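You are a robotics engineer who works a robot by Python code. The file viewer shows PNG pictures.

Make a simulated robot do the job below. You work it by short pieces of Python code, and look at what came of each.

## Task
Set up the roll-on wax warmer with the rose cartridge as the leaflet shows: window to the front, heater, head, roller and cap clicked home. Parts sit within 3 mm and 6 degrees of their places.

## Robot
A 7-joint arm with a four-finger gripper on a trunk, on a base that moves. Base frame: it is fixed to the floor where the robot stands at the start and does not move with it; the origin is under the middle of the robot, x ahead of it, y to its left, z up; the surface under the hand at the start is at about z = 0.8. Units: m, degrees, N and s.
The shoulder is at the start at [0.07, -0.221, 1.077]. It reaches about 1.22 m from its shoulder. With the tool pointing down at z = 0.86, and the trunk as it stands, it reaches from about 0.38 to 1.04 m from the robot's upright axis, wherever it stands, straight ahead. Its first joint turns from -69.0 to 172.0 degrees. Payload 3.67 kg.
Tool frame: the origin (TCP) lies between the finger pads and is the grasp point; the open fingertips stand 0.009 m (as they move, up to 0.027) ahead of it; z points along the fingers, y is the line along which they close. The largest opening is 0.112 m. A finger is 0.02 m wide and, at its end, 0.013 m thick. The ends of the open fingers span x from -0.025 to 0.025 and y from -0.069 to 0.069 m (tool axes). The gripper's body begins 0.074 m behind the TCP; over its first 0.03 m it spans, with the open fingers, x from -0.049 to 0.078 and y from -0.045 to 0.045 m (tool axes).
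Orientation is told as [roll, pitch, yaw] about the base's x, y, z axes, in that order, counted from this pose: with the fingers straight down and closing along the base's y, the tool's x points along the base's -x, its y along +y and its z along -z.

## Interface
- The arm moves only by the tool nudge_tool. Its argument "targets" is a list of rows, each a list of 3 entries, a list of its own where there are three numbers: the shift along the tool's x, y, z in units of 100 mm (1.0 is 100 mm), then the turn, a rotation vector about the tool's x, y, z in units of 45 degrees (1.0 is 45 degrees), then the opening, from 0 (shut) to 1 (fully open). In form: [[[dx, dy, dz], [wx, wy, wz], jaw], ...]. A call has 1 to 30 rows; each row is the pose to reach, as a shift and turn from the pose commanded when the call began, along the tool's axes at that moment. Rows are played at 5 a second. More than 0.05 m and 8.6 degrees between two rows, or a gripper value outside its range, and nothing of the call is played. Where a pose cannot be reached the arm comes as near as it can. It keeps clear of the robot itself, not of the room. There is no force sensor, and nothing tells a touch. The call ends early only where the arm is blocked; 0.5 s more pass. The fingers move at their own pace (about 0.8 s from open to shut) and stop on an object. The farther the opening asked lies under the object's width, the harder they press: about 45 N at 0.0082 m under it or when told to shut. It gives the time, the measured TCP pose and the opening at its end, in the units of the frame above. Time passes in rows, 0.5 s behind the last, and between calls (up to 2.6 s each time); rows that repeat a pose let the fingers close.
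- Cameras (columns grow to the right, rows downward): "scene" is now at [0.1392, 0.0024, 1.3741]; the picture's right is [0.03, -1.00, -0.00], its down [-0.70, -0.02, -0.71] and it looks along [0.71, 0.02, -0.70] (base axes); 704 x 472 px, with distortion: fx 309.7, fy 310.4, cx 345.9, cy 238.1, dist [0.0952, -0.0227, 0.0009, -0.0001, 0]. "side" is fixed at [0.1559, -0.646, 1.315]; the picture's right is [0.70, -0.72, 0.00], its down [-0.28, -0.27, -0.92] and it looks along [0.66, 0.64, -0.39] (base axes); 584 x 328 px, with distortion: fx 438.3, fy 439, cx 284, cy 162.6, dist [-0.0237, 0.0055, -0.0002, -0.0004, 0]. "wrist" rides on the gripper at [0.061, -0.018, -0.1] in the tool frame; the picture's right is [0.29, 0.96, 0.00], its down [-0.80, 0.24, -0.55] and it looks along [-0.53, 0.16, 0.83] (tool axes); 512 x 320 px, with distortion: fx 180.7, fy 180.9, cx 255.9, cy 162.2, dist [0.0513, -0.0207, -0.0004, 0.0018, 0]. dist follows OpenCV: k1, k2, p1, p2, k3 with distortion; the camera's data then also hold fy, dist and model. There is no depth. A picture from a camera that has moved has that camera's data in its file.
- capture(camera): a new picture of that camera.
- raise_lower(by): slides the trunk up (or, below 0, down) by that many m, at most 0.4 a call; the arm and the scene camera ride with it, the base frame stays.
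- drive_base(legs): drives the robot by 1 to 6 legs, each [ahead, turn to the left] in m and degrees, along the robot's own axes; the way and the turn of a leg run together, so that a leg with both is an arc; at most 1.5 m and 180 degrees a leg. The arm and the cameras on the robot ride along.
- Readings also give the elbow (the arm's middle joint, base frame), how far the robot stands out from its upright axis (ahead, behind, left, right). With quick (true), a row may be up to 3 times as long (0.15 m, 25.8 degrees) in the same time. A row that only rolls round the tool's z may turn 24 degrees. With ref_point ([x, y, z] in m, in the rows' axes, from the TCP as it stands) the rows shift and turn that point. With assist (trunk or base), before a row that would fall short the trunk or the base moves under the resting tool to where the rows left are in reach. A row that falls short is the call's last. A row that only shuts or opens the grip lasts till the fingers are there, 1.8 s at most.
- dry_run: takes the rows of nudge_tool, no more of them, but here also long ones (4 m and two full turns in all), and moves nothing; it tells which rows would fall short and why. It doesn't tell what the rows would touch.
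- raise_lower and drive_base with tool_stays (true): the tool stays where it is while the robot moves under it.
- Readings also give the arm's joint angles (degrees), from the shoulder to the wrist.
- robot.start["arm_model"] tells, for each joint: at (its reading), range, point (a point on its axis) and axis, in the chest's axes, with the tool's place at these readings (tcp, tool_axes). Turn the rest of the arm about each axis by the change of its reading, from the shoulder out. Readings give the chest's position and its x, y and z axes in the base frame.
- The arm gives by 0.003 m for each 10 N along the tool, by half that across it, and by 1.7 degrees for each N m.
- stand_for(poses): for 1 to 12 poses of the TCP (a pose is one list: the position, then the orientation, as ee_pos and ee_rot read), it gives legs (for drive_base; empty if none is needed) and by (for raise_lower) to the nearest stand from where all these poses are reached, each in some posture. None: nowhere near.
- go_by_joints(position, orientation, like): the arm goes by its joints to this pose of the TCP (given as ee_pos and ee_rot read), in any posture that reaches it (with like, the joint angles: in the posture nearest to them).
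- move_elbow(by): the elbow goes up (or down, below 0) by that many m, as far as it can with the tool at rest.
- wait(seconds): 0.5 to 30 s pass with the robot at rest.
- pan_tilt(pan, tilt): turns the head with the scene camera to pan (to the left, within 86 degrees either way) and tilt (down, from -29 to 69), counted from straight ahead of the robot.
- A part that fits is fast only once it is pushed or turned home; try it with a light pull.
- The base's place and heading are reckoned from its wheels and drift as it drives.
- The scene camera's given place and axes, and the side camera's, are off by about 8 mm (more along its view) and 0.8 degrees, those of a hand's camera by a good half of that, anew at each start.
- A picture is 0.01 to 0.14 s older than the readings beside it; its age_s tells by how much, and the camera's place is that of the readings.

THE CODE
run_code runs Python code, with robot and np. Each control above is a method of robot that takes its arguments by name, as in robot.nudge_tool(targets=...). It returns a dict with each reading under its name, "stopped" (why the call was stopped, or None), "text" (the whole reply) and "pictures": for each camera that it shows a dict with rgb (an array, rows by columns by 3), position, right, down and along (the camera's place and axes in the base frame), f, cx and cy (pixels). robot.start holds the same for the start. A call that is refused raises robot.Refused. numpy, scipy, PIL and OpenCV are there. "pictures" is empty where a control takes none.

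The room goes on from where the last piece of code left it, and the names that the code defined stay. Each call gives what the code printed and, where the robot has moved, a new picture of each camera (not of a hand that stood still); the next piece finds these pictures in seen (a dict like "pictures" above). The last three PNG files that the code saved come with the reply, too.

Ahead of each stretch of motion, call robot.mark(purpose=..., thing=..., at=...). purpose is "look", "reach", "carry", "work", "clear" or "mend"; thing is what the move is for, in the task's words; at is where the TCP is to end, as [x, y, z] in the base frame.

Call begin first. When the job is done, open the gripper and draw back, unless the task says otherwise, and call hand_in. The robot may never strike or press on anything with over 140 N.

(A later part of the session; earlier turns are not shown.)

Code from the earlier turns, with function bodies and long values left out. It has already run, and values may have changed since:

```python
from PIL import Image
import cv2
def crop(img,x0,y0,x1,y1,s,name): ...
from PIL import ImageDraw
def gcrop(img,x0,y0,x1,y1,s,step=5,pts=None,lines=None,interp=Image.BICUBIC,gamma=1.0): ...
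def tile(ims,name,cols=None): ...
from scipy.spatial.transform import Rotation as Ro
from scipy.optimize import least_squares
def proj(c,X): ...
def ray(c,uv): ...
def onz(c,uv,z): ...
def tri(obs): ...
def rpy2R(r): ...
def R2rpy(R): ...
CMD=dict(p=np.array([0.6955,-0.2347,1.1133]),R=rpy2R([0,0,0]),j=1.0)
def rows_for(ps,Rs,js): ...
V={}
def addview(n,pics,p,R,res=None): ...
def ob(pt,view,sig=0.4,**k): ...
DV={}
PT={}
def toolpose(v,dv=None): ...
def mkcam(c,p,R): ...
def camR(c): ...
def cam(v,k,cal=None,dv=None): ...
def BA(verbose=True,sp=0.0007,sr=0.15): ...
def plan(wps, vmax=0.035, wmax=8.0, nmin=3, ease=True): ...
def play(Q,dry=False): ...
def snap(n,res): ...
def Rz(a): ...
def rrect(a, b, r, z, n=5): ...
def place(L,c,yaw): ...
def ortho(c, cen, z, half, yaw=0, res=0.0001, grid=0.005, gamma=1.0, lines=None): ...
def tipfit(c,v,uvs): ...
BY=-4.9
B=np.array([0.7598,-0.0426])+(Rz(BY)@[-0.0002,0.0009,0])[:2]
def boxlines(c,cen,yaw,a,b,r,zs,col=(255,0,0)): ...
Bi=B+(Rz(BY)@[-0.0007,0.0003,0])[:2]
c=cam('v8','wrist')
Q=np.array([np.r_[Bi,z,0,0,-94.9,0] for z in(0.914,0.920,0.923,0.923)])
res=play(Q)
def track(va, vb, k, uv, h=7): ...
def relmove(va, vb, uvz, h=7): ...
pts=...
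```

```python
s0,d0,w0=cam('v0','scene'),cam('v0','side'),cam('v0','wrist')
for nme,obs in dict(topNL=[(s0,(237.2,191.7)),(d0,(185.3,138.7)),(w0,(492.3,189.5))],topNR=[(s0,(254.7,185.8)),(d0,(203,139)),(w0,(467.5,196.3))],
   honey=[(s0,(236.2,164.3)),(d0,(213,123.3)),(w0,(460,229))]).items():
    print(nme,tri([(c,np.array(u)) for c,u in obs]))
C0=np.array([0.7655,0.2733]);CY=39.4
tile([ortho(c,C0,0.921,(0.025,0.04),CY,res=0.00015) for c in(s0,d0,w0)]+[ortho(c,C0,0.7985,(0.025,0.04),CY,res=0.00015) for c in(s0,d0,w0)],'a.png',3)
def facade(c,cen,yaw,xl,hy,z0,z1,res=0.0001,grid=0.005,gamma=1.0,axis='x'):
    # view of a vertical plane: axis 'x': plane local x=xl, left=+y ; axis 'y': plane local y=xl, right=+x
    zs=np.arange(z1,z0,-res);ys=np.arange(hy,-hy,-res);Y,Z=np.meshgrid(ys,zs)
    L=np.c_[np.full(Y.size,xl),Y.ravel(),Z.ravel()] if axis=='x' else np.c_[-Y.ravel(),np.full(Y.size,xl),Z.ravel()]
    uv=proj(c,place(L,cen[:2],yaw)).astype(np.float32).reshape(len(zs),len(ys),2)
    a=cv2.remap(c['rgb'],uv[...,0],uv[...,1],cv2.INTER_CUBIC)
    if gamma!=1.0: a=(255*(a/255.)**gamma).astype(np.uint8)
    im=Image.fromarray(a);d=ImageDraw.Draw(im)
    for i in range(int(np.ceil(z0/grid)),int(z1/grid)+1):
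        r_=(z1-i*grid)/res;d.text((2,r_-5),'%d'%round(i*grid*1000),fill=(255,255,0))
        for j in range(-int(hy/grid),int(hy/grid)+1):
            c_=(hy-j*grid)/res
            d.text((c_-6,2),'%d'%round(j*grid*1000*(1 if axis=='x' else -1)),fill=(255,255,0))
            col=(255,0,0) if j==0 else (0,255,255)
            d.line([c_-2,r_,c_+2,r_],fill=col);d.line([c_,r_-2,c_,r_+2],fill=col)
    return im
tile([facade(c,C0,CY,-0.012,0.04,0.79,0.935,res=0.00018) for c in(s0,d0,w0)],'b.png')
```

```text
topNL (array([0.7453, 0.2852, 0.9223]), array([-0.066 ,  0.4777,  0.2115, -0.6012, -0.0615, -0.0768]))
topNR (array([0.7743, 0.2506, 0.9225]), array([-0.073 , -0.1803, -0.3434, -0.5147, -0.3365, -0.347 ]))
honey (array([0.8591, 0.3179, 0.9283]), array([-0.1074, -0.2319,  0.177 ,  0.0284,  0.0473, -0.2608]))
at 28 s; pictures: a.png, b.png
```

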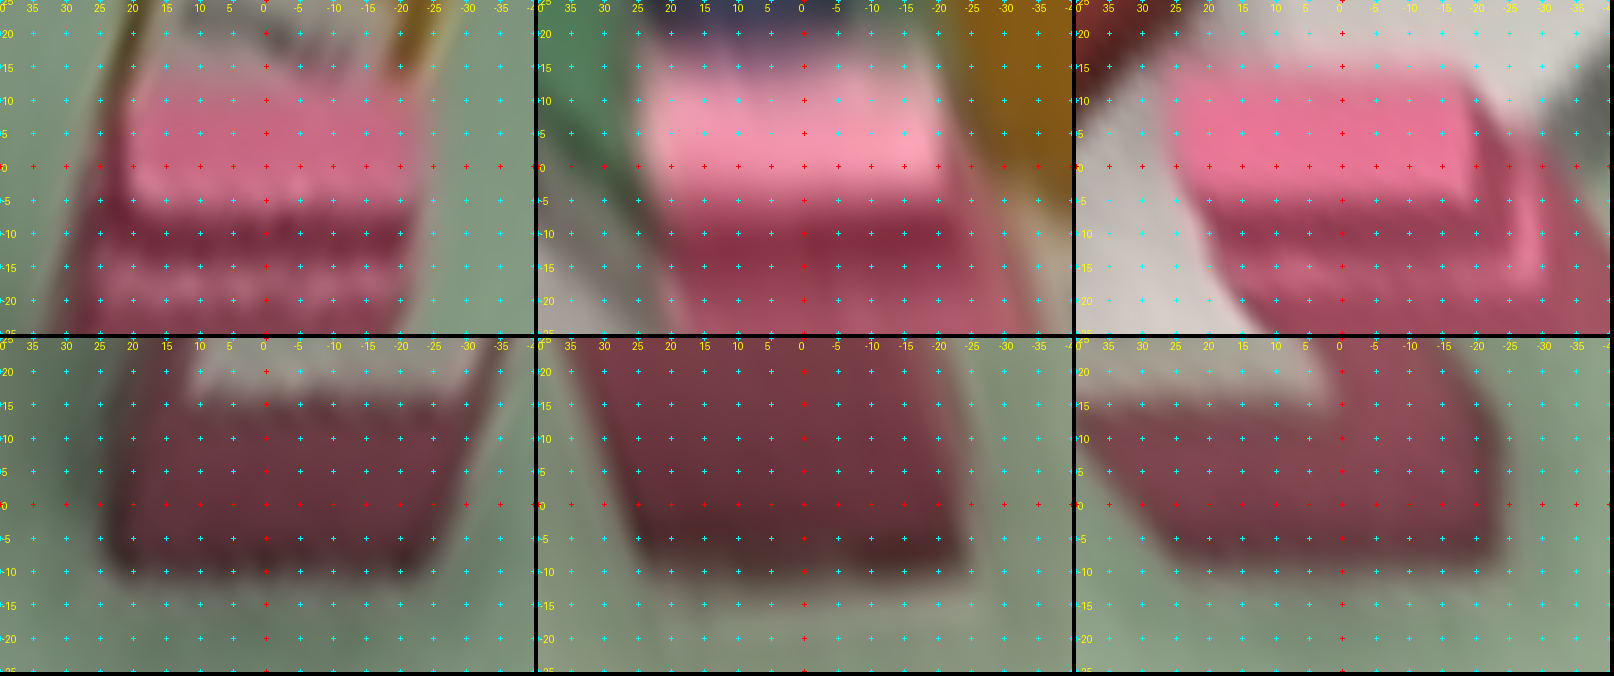

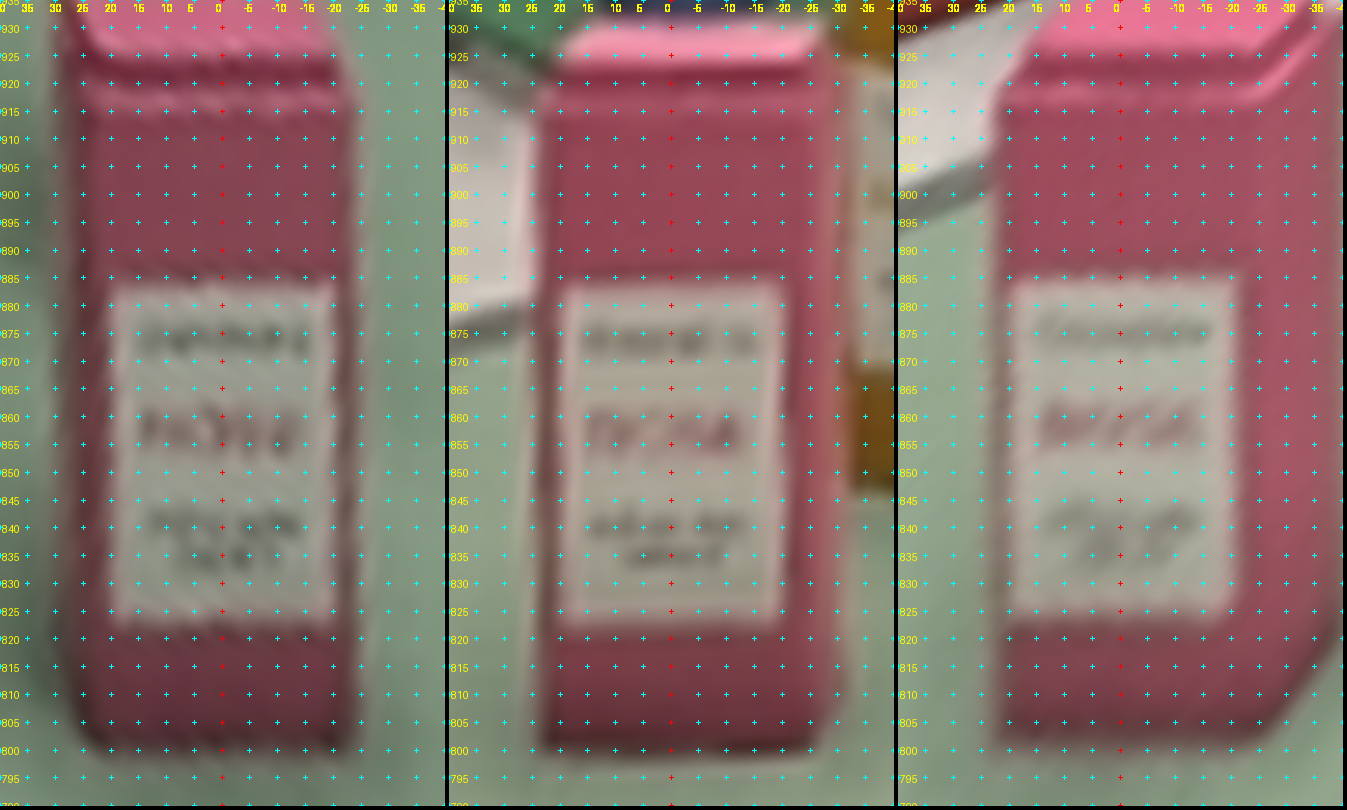

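```python
C0=C0+(Rz(CY)@[0.0005,0,0])[:2]
robot.mark(purpose='clear',thing='heater',at=[Bi[0],Bi[1],0.97])
res=play(np.array([np.r_[Bi,0.9205,0,0,-94.9,0.3],np.r_[Bi,0.9205,0,0,-94.9,0.52]]))
robot.mark(purpose='reach',thing='rose cartridge',at=[C0[0],C0[1],0.972])
Q=plan([([Bi[0],Bi[1]+0.003,0.968],[0,0,-94.5],0.52),([0.762,0.11,0.995],[0,0,-73],0.52),([C0[0],C0[1],0.972],[0,0,CY-90],0.52)])
res=play(Q);snap('v10',res)
c=cam('v10','wrist');tile([gcrop(c['rgb'],200,50,330,190,6),ortho(c,C0,0.9235,(0.03,0.045),CY)],'a.png')
tile([gcrop(V['v10']['pics']['scene']['rgb'],335,170,410,250,9),gcrop(V['v10']['pics']['side']['rgb'],240,150,320,248,8)],'b.png')
```

```text
n 2 stopped None cmd [ 0.759  -0.0413  0.9205] [  0.    0.  -94.9] got [0.7597, -0.0415, 0.9213] [0.2, -0.3, -94.7] d(mm) [ 0.7 -0.2  0.8] w 0.0584 chest [0.0009, -0.0007, 1.0768]
n 14 stopped None cmd [0.7659 0.2736 0.972 ] [  0.    0.  -50.6] got [0.7658, 0.2739, 0.9732] [-0.2, 0.0, -50.6] d(mm) [-0.1  0.3  1.2] w 0.0584 chest [0.0008, -0.0008, 1.0772]
tcp from wrist cam [0.7657 0.275  0.9719] [ -0.3592   0.048  -50.6615] scene at [0.1394 0.0024 1.3742]
at 32 s; pictures: scene, wrist, side, a.png, b.png
```

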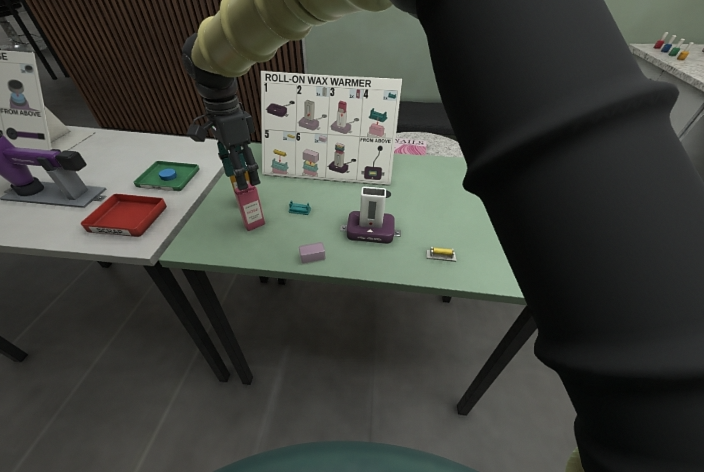

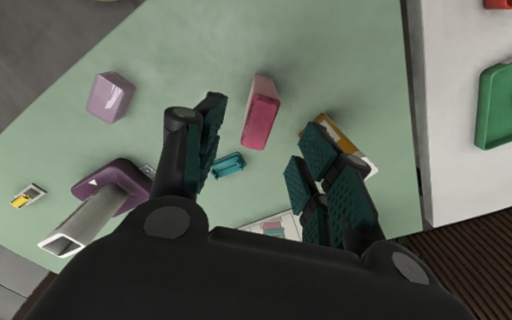

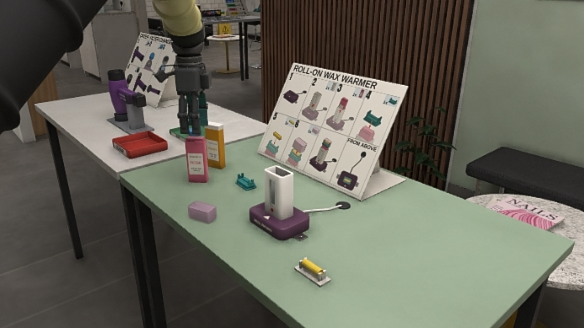

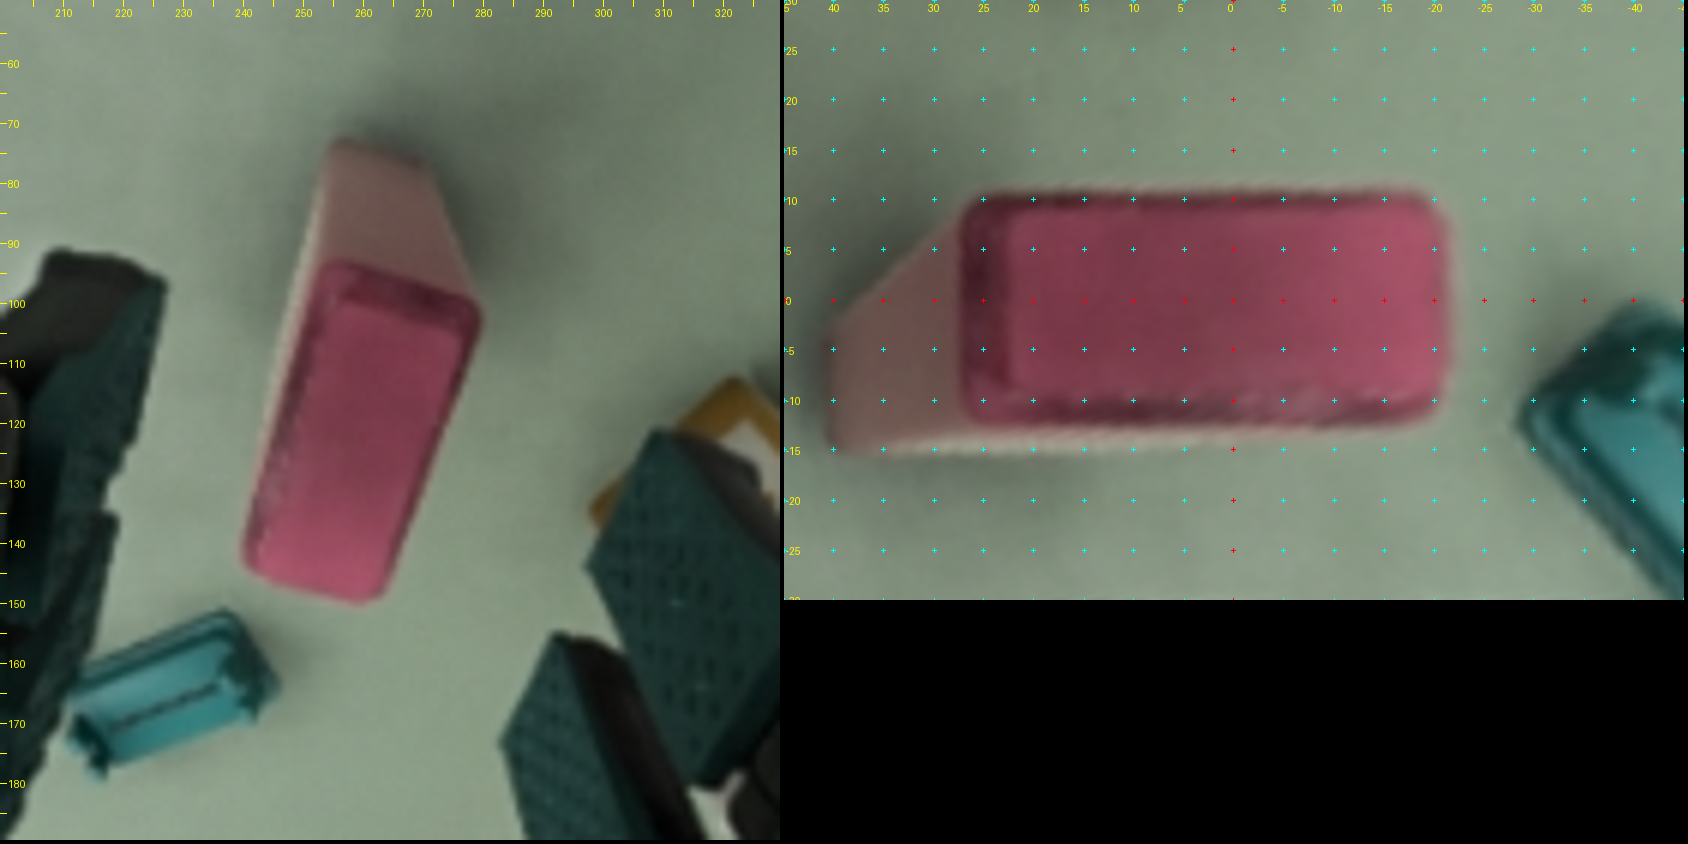

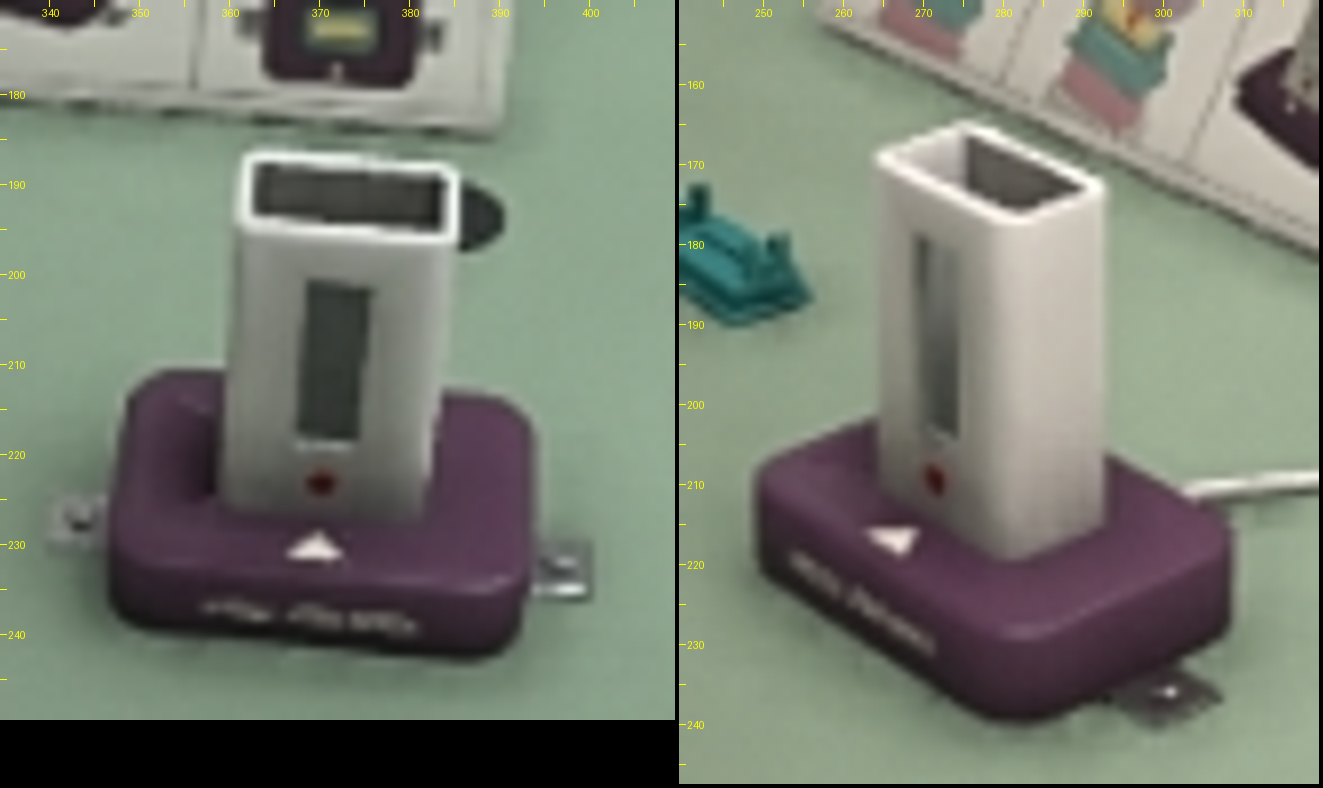

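```python
Cg=C0+(Rz(CY)@[0.0001,0.0003,0])[:2];yw=CY+0.5-90
robot.mark(purpose='reach',thing='rose cartridge',at=[Cg[0],Cg[1],0.925])
Q=plan([([Cg[0],Cg[1],0.925],[0,0,yw],0.36)],vmax=0.02)
Q=np.vstack([Q,Q[-1],np.r_[Q[-1,:6],0.0],np.r_[Q[-1,:6],0.0]])
res=play(Q);snap('v11',res)
c=cam('v11','wrist');tile([gcrop(c['rgb'],200,60,340,210,5,gamma=.7),ortho(c,Cg,0.9235,(0.03,0.045),yw+90,gamma=.7)],'a.png')
tile([gcrop(V['v11']['pics']['scene']['rgb'],215,150,285,238,8),gcrop(V['v11']['pics']['side']['rgb'],170,100,235,190,8)],'b.png')
```

```text
n 7 stopped None cmd [0.7658 0.2739 0.925 ] [  0.    0.  -50.1] got [0.7647, 0.2745, 0.924] [0.0, -0.3, -50.2] d(mm) [-1.1  0.6 -1. ] w 0.0253 chest [-0.0006, -0.0006, 1.0766]
tcp from wrist cam [0.7649 0.2746 0.925 ] [  0.1025  -0.2633 -50.2437] scene at [0.1393 0.0028 1.3746]
at 34 s; pictures: scene, wrist, side, a.png, b.png
```

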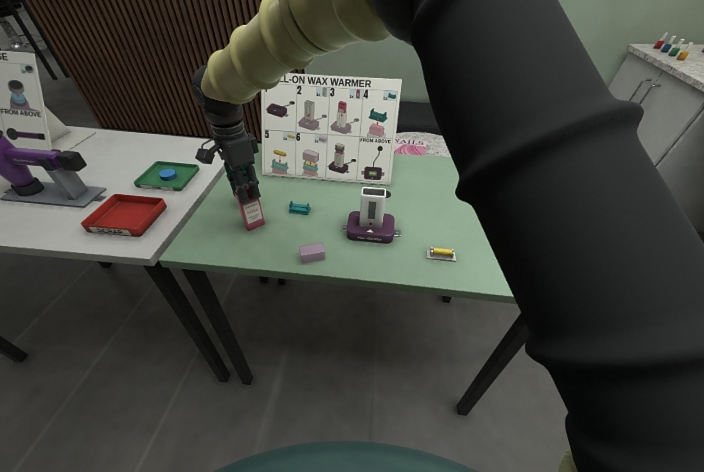

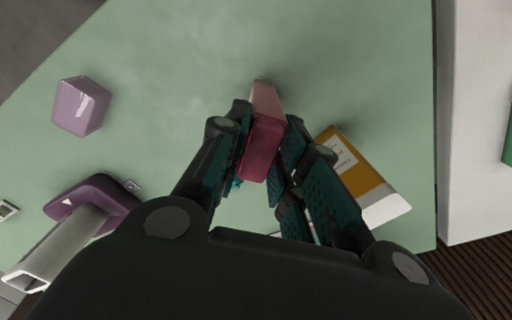

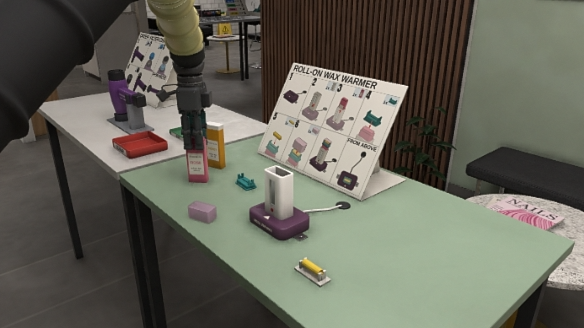

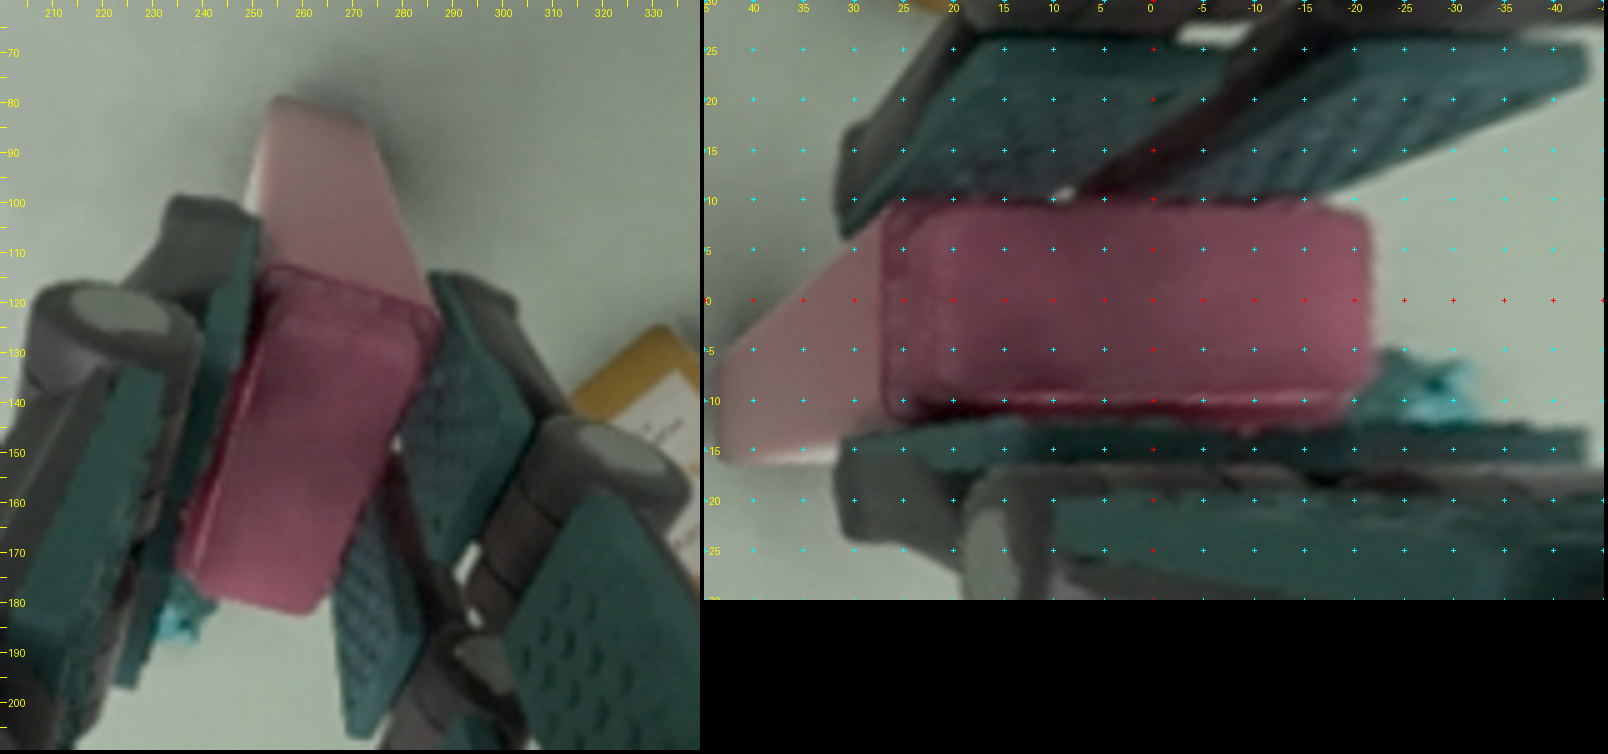

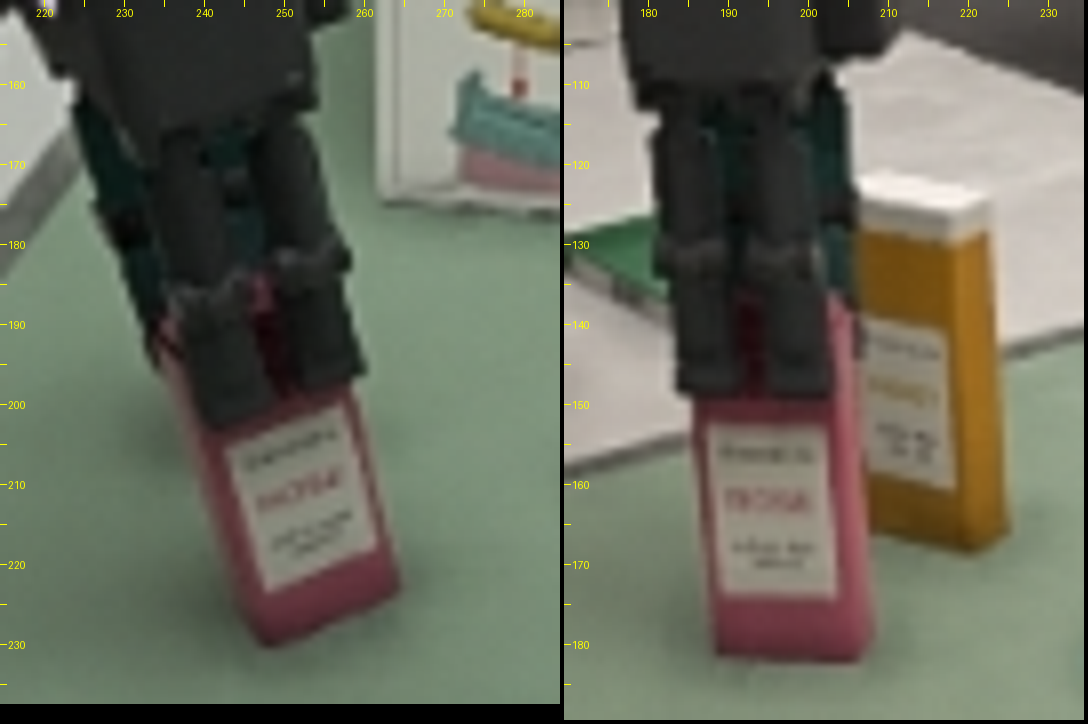

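```python
robot.mark(purpose='carry',thing='rose cartridge',at=[Bi[0],Bi[1],1.060])
Q=plan([([Cg[0],Cg[1]-0.003,0.96],[0,0,yw-1],0),([0.763,0.16,1.05],[0,0,-68],0),([Bi[0],Bi[1]+0.03,1.078],[0,0,-92],0),([Bi[0],Bi[1],1.060],[0,0,-94.9],0)],vmax=0.025)
res=play(Q);snap('v12',res)
c=cam('v12','wrist');tile([gcrop(c['rgb'],200,40,340,200,5,gamma=.7),ortho(c,Bi,0.9275,(0.03,0.045),BY,gamma=.7)],'a.png')
tile([gcrop(V['v12']['pics']['scene']['rgb'],345,130,405,215,10),gcrop(V['v12']['pics']['side']['rgb'],250,100,310,195,9)],'b.png')
```

```text
n 17 stopped None cmd [ 0.759  -0.0413  1.06  ] [  0.    0.  -94.9] got [0.7586, -0.0419, 1.0603] [0.0, -0.1, -95.0] d(mm) [-0.4 -0.6  0.3] w 0.0253 chest [-0.0002, -0.0006, 1.0769]
tcp from wrist cam [ 0.7584 -0.0401  1.0591] [ -0.0395  -0.0801 -95.0288] scene at [0.1395 0.0024 1.3739]
at 38 s; pictures: scene, wrist, side, a.png, b.png
```

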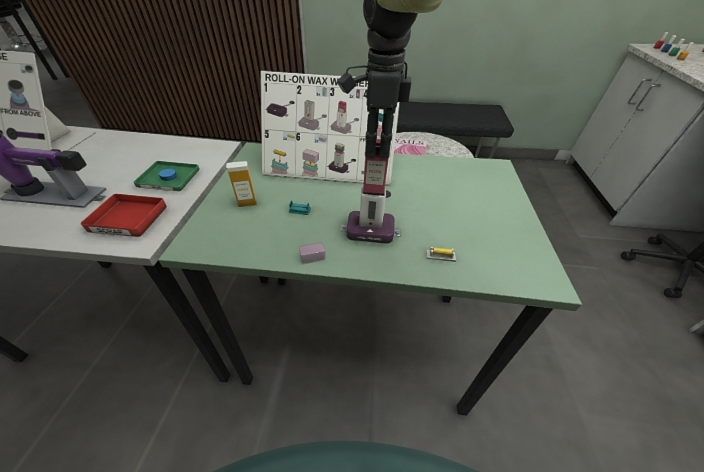

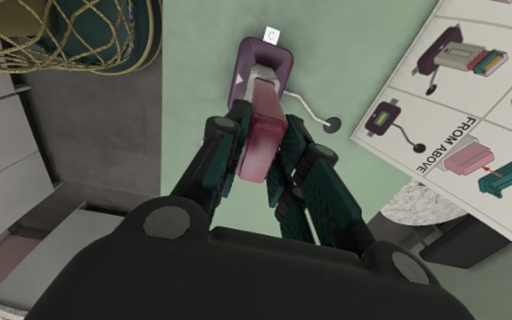

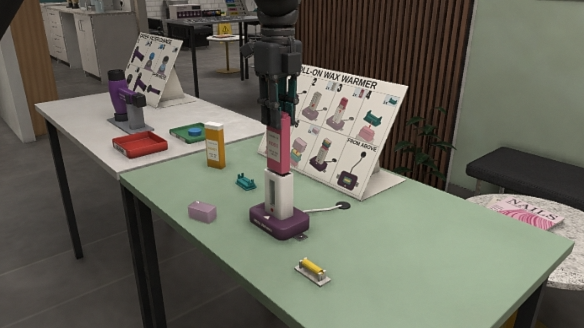

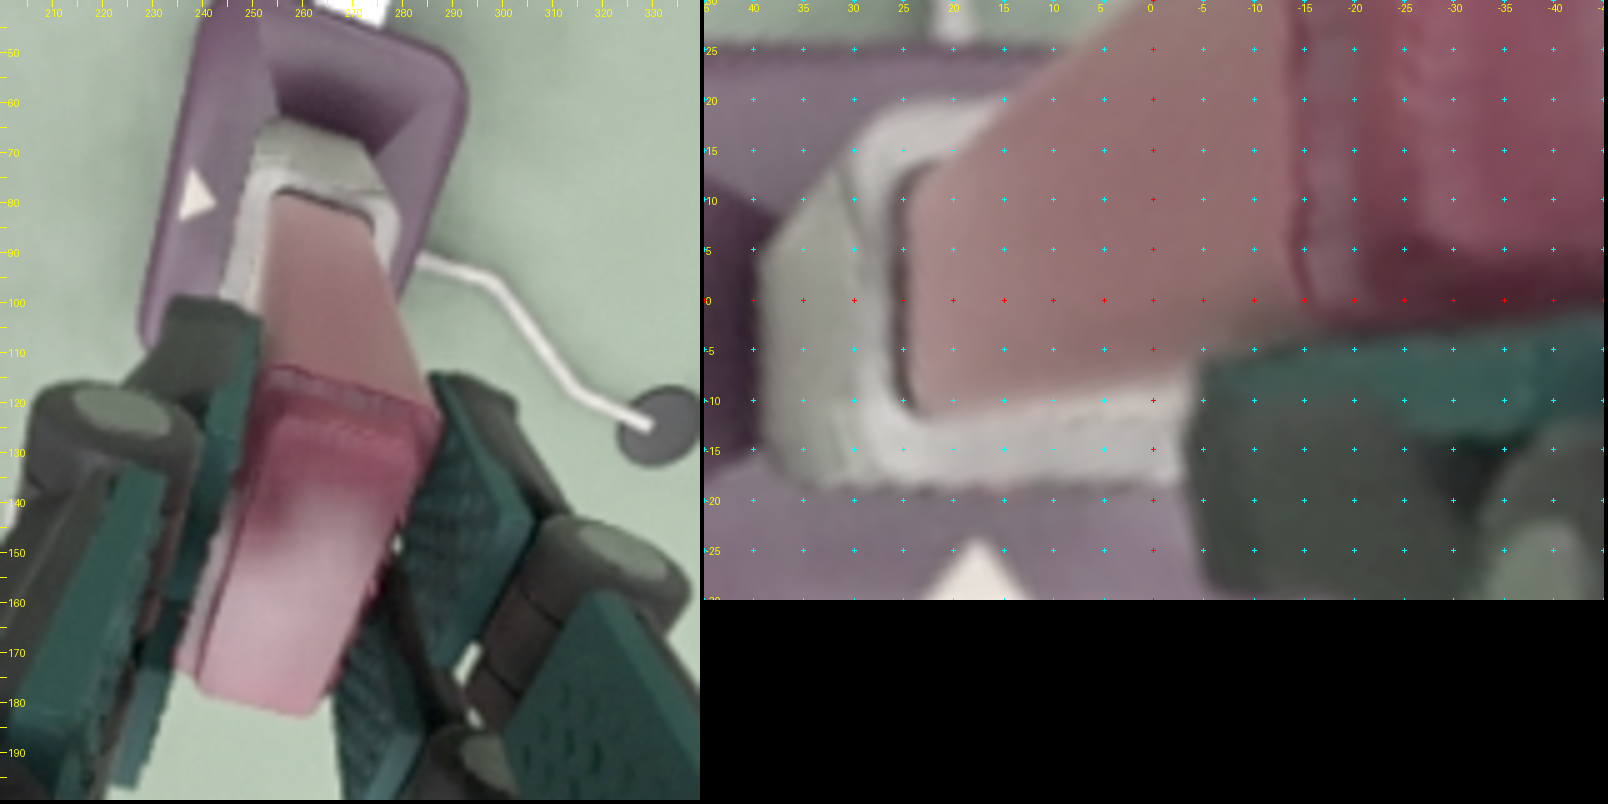

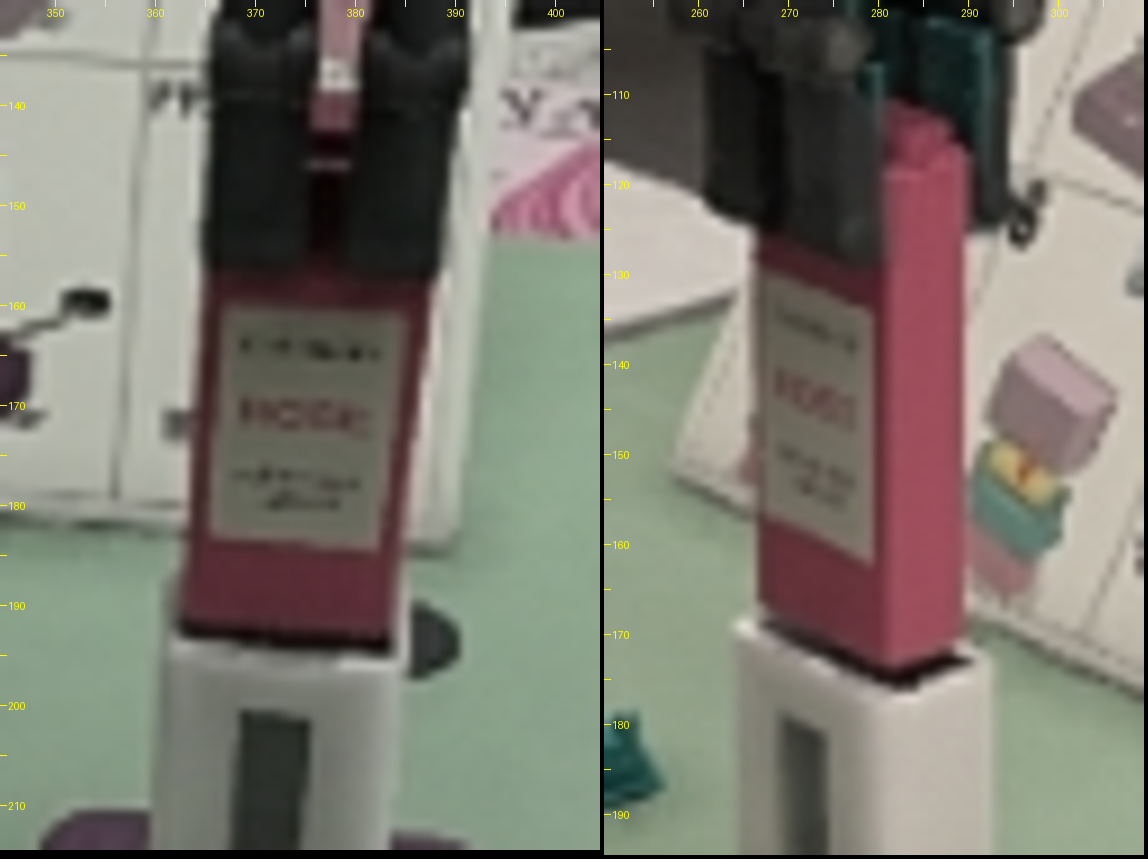

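```python
Ci=Bi+(Rz(BY)@[0.0007,0.0,0])[:2]
robot.mark(purpose='carry',thing='rose cartridge',at=[Ci[0],Ci[1],0.958])
res=play(np.array([np.r_[Ci,z,0,0,-94.9,0] for z in(1.058,1.054,1.049,1.044)]))
if abs(res['ee_pos'][2]-1.044)<0.003 and res['width']>0.02:
    res=play(np.array([np.r_[Ci,z,0,0,-94.9,0] for z in(1.036,1.024,1.010,0.996,0.983,0.972,0.964,0.959,0.9555)]))
snap('v13',res)
c=cam('v13','wrist');tile([gcrop(c['rgb'],200,40,340,200,5,gamma=.7),ortho(c,Ci,0.9275,(0.03,0.045),BY,gamma=.7)],'a.png')
tile([gcrop(V['v13']['pics']['scene']['rgb'],345,160,405,245,10),gcrop(V['v13']['pics']['side']['rgb'],250,135,310,230,9)],'b.png')
```

```text
n 4 stopped None cmd [ 0.7597 -0.0414  1.044 ] [  0.    0.  -94.9] got [0.7596, -0.0417, 1.0437] [0.0, -0.1, -95.0] d(mm) [-0.1 -0.3 -0.3] w 0.0253 chest [-0.0001, -0.0006, 1.0769]
n 9 stopped None cmd [ 0.7597 -0.0414  0.9555] [  0.    0.  -94.9] got [0.7588, -0.0405, 0.9584] [0.0, -0.1, -95.0] d(mm) [-0.9  0.9  2.9] w 0.0253 chest [-0.0003, -0.0006, 1.0767]
tcp from wrist cam [ 0.7585 -0.0391  0.9563] [ -0.0463  -0.1476 -95.103 ] scene at [0.1393 0.0025 1.3737]
at 41 s; pictures: scene, wrist, side, a.png, b.png
```

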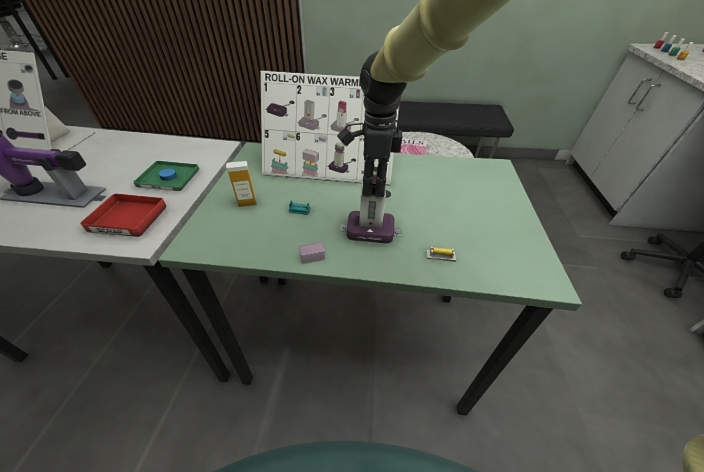

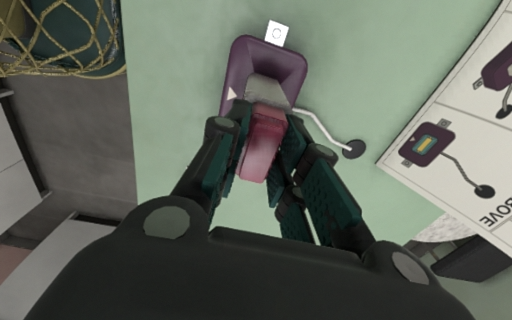

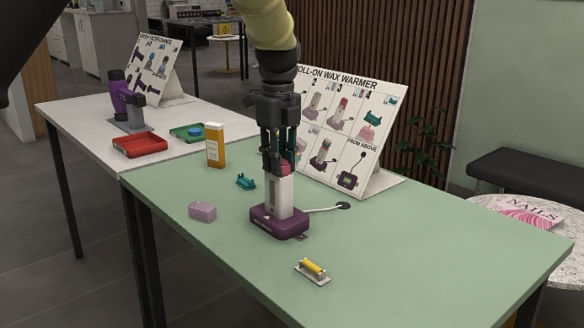

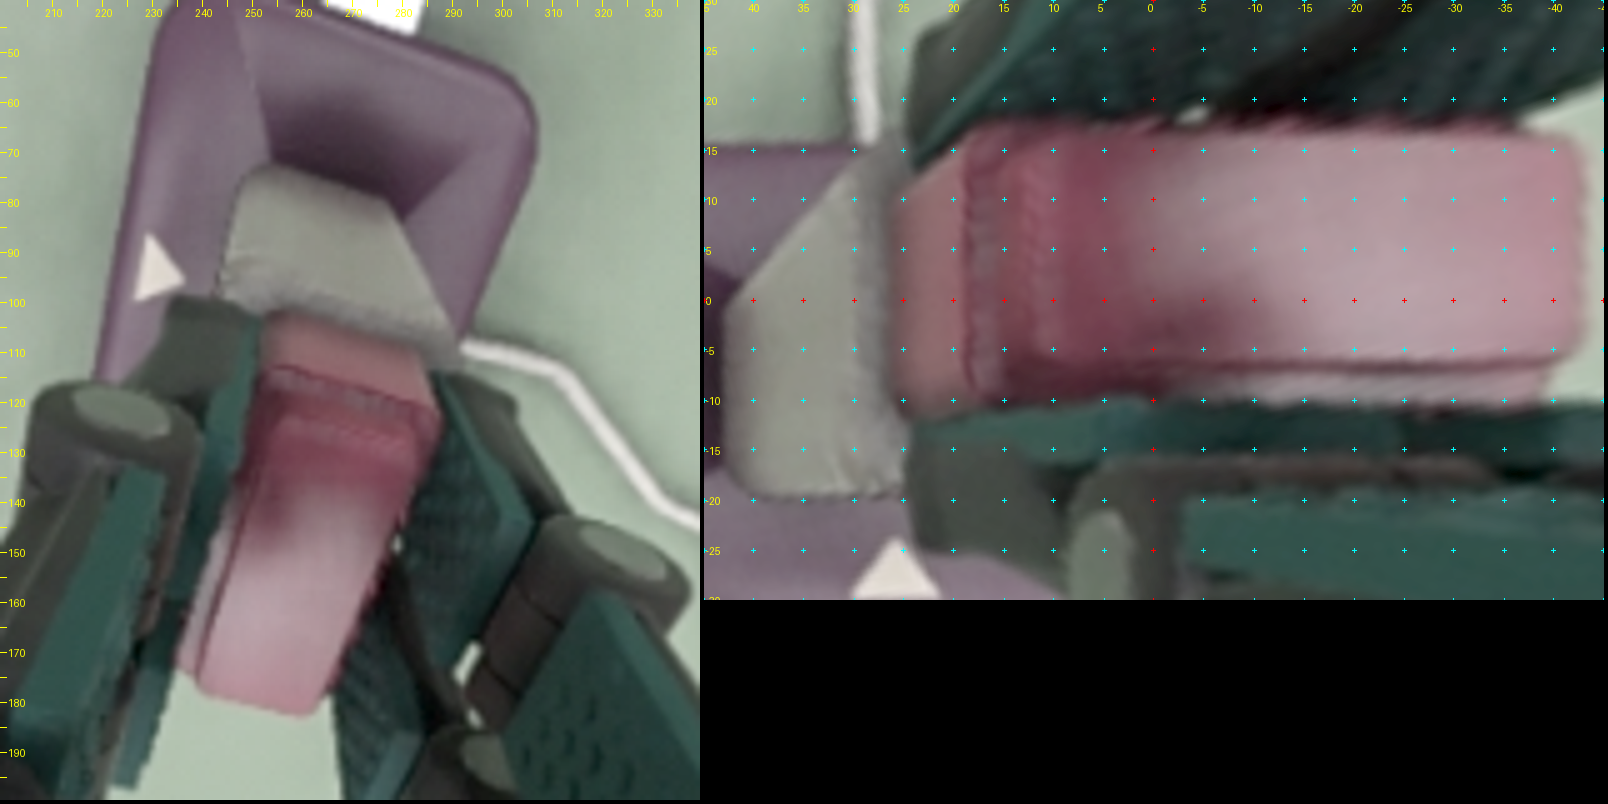

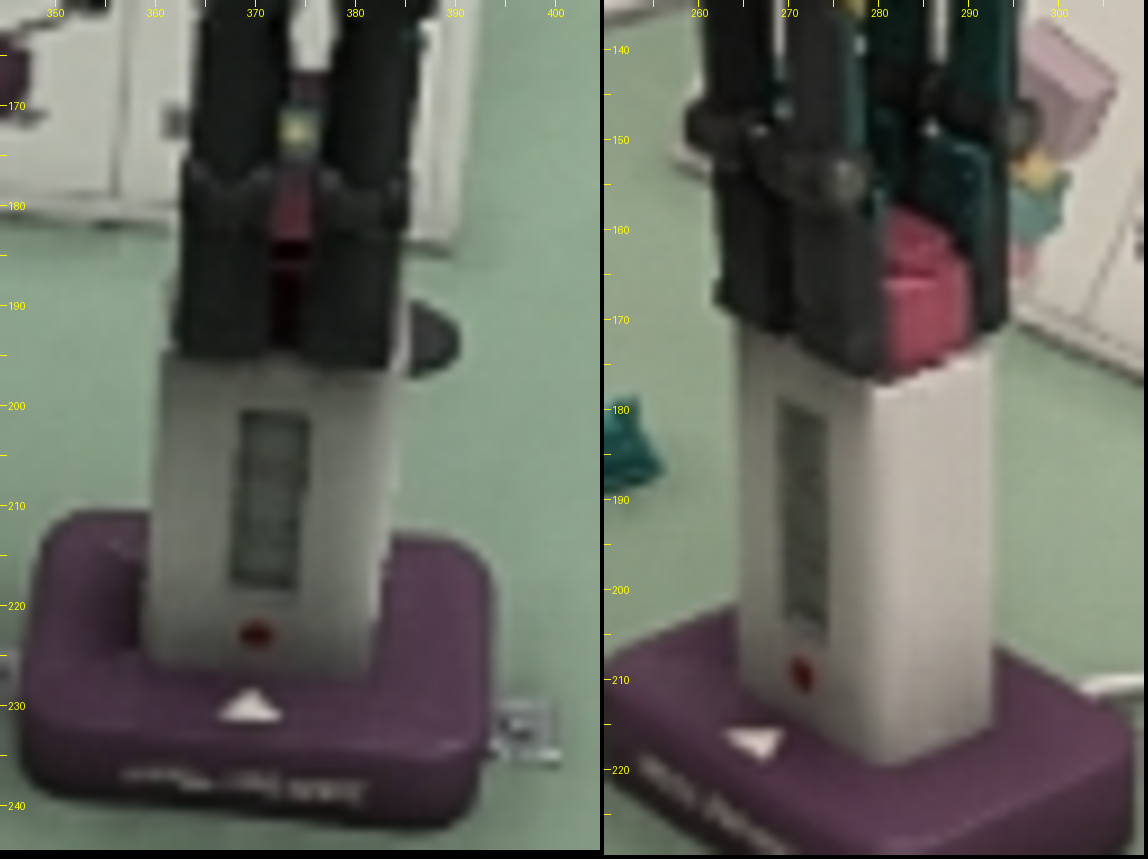

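```python
def fixview(v,uvz):
    # refine a wrist view's tool pose from known points (name, uv)
    DV[v]=np.zeros(6)
    def f(x):
        DV[v]=x;c=cam(v,'wrist')
        return np.r_[(proj(c,[PT[n] for n,_ in uvz])-np.array([u for _,u in uvz])).ravel()/0.3,x[:3]/np.array([.001,.001,.002]),x[3:]/np.radians(0.2)]
    s=least_squares(f,np.zeros(6),x_scale=0.001);DV[v]=s.x;print(v,(s.x[:3]*1000).round(1),np.degrees(s.x[3:]).round(2),(s.fun[:-6]*.3).round(1))
DV['v10']=np.r_[0,0,0,np.radians([-0.35,0.1,0])]
w10=cam('v10','wrist')
print(tri([(s0,np.array((299,206.4))),(d0,np.array((244.7,180.3))),(w10,np.array((226.7,167.3)))]))
tile([gcrop(w10['rgb'],205,145,252,185,18,gamma=.8),gcrop(V['v13']['pics']['side']['rgb'],228,166,264,196,22,gamma=.8)],'a.png')
HD=np.array([0.838,0.146])
tile([ortho(c,HD,z,(0.03,0.04),BY,res=0.00015,gamma=.8) for z in(0.80,0.81,0.822) for c in(s0,d0,w10)],'b.png',3)
tile([gcrop(V['v12']['pics']['wrist']['rgb'],400,10,512,210,6),gcrop(V['v10']['pics']['scene']['rgb'],262,85,402,182,7)],'c.png')
```

```text
(array([0.8356, 0.161 , 0.8128]), array([-0.1726, -0.0448,  0.2454, -0.0547, -0.085 , -0.1234]))
at 41 s; pictures: a.png, b.png, c.png
```

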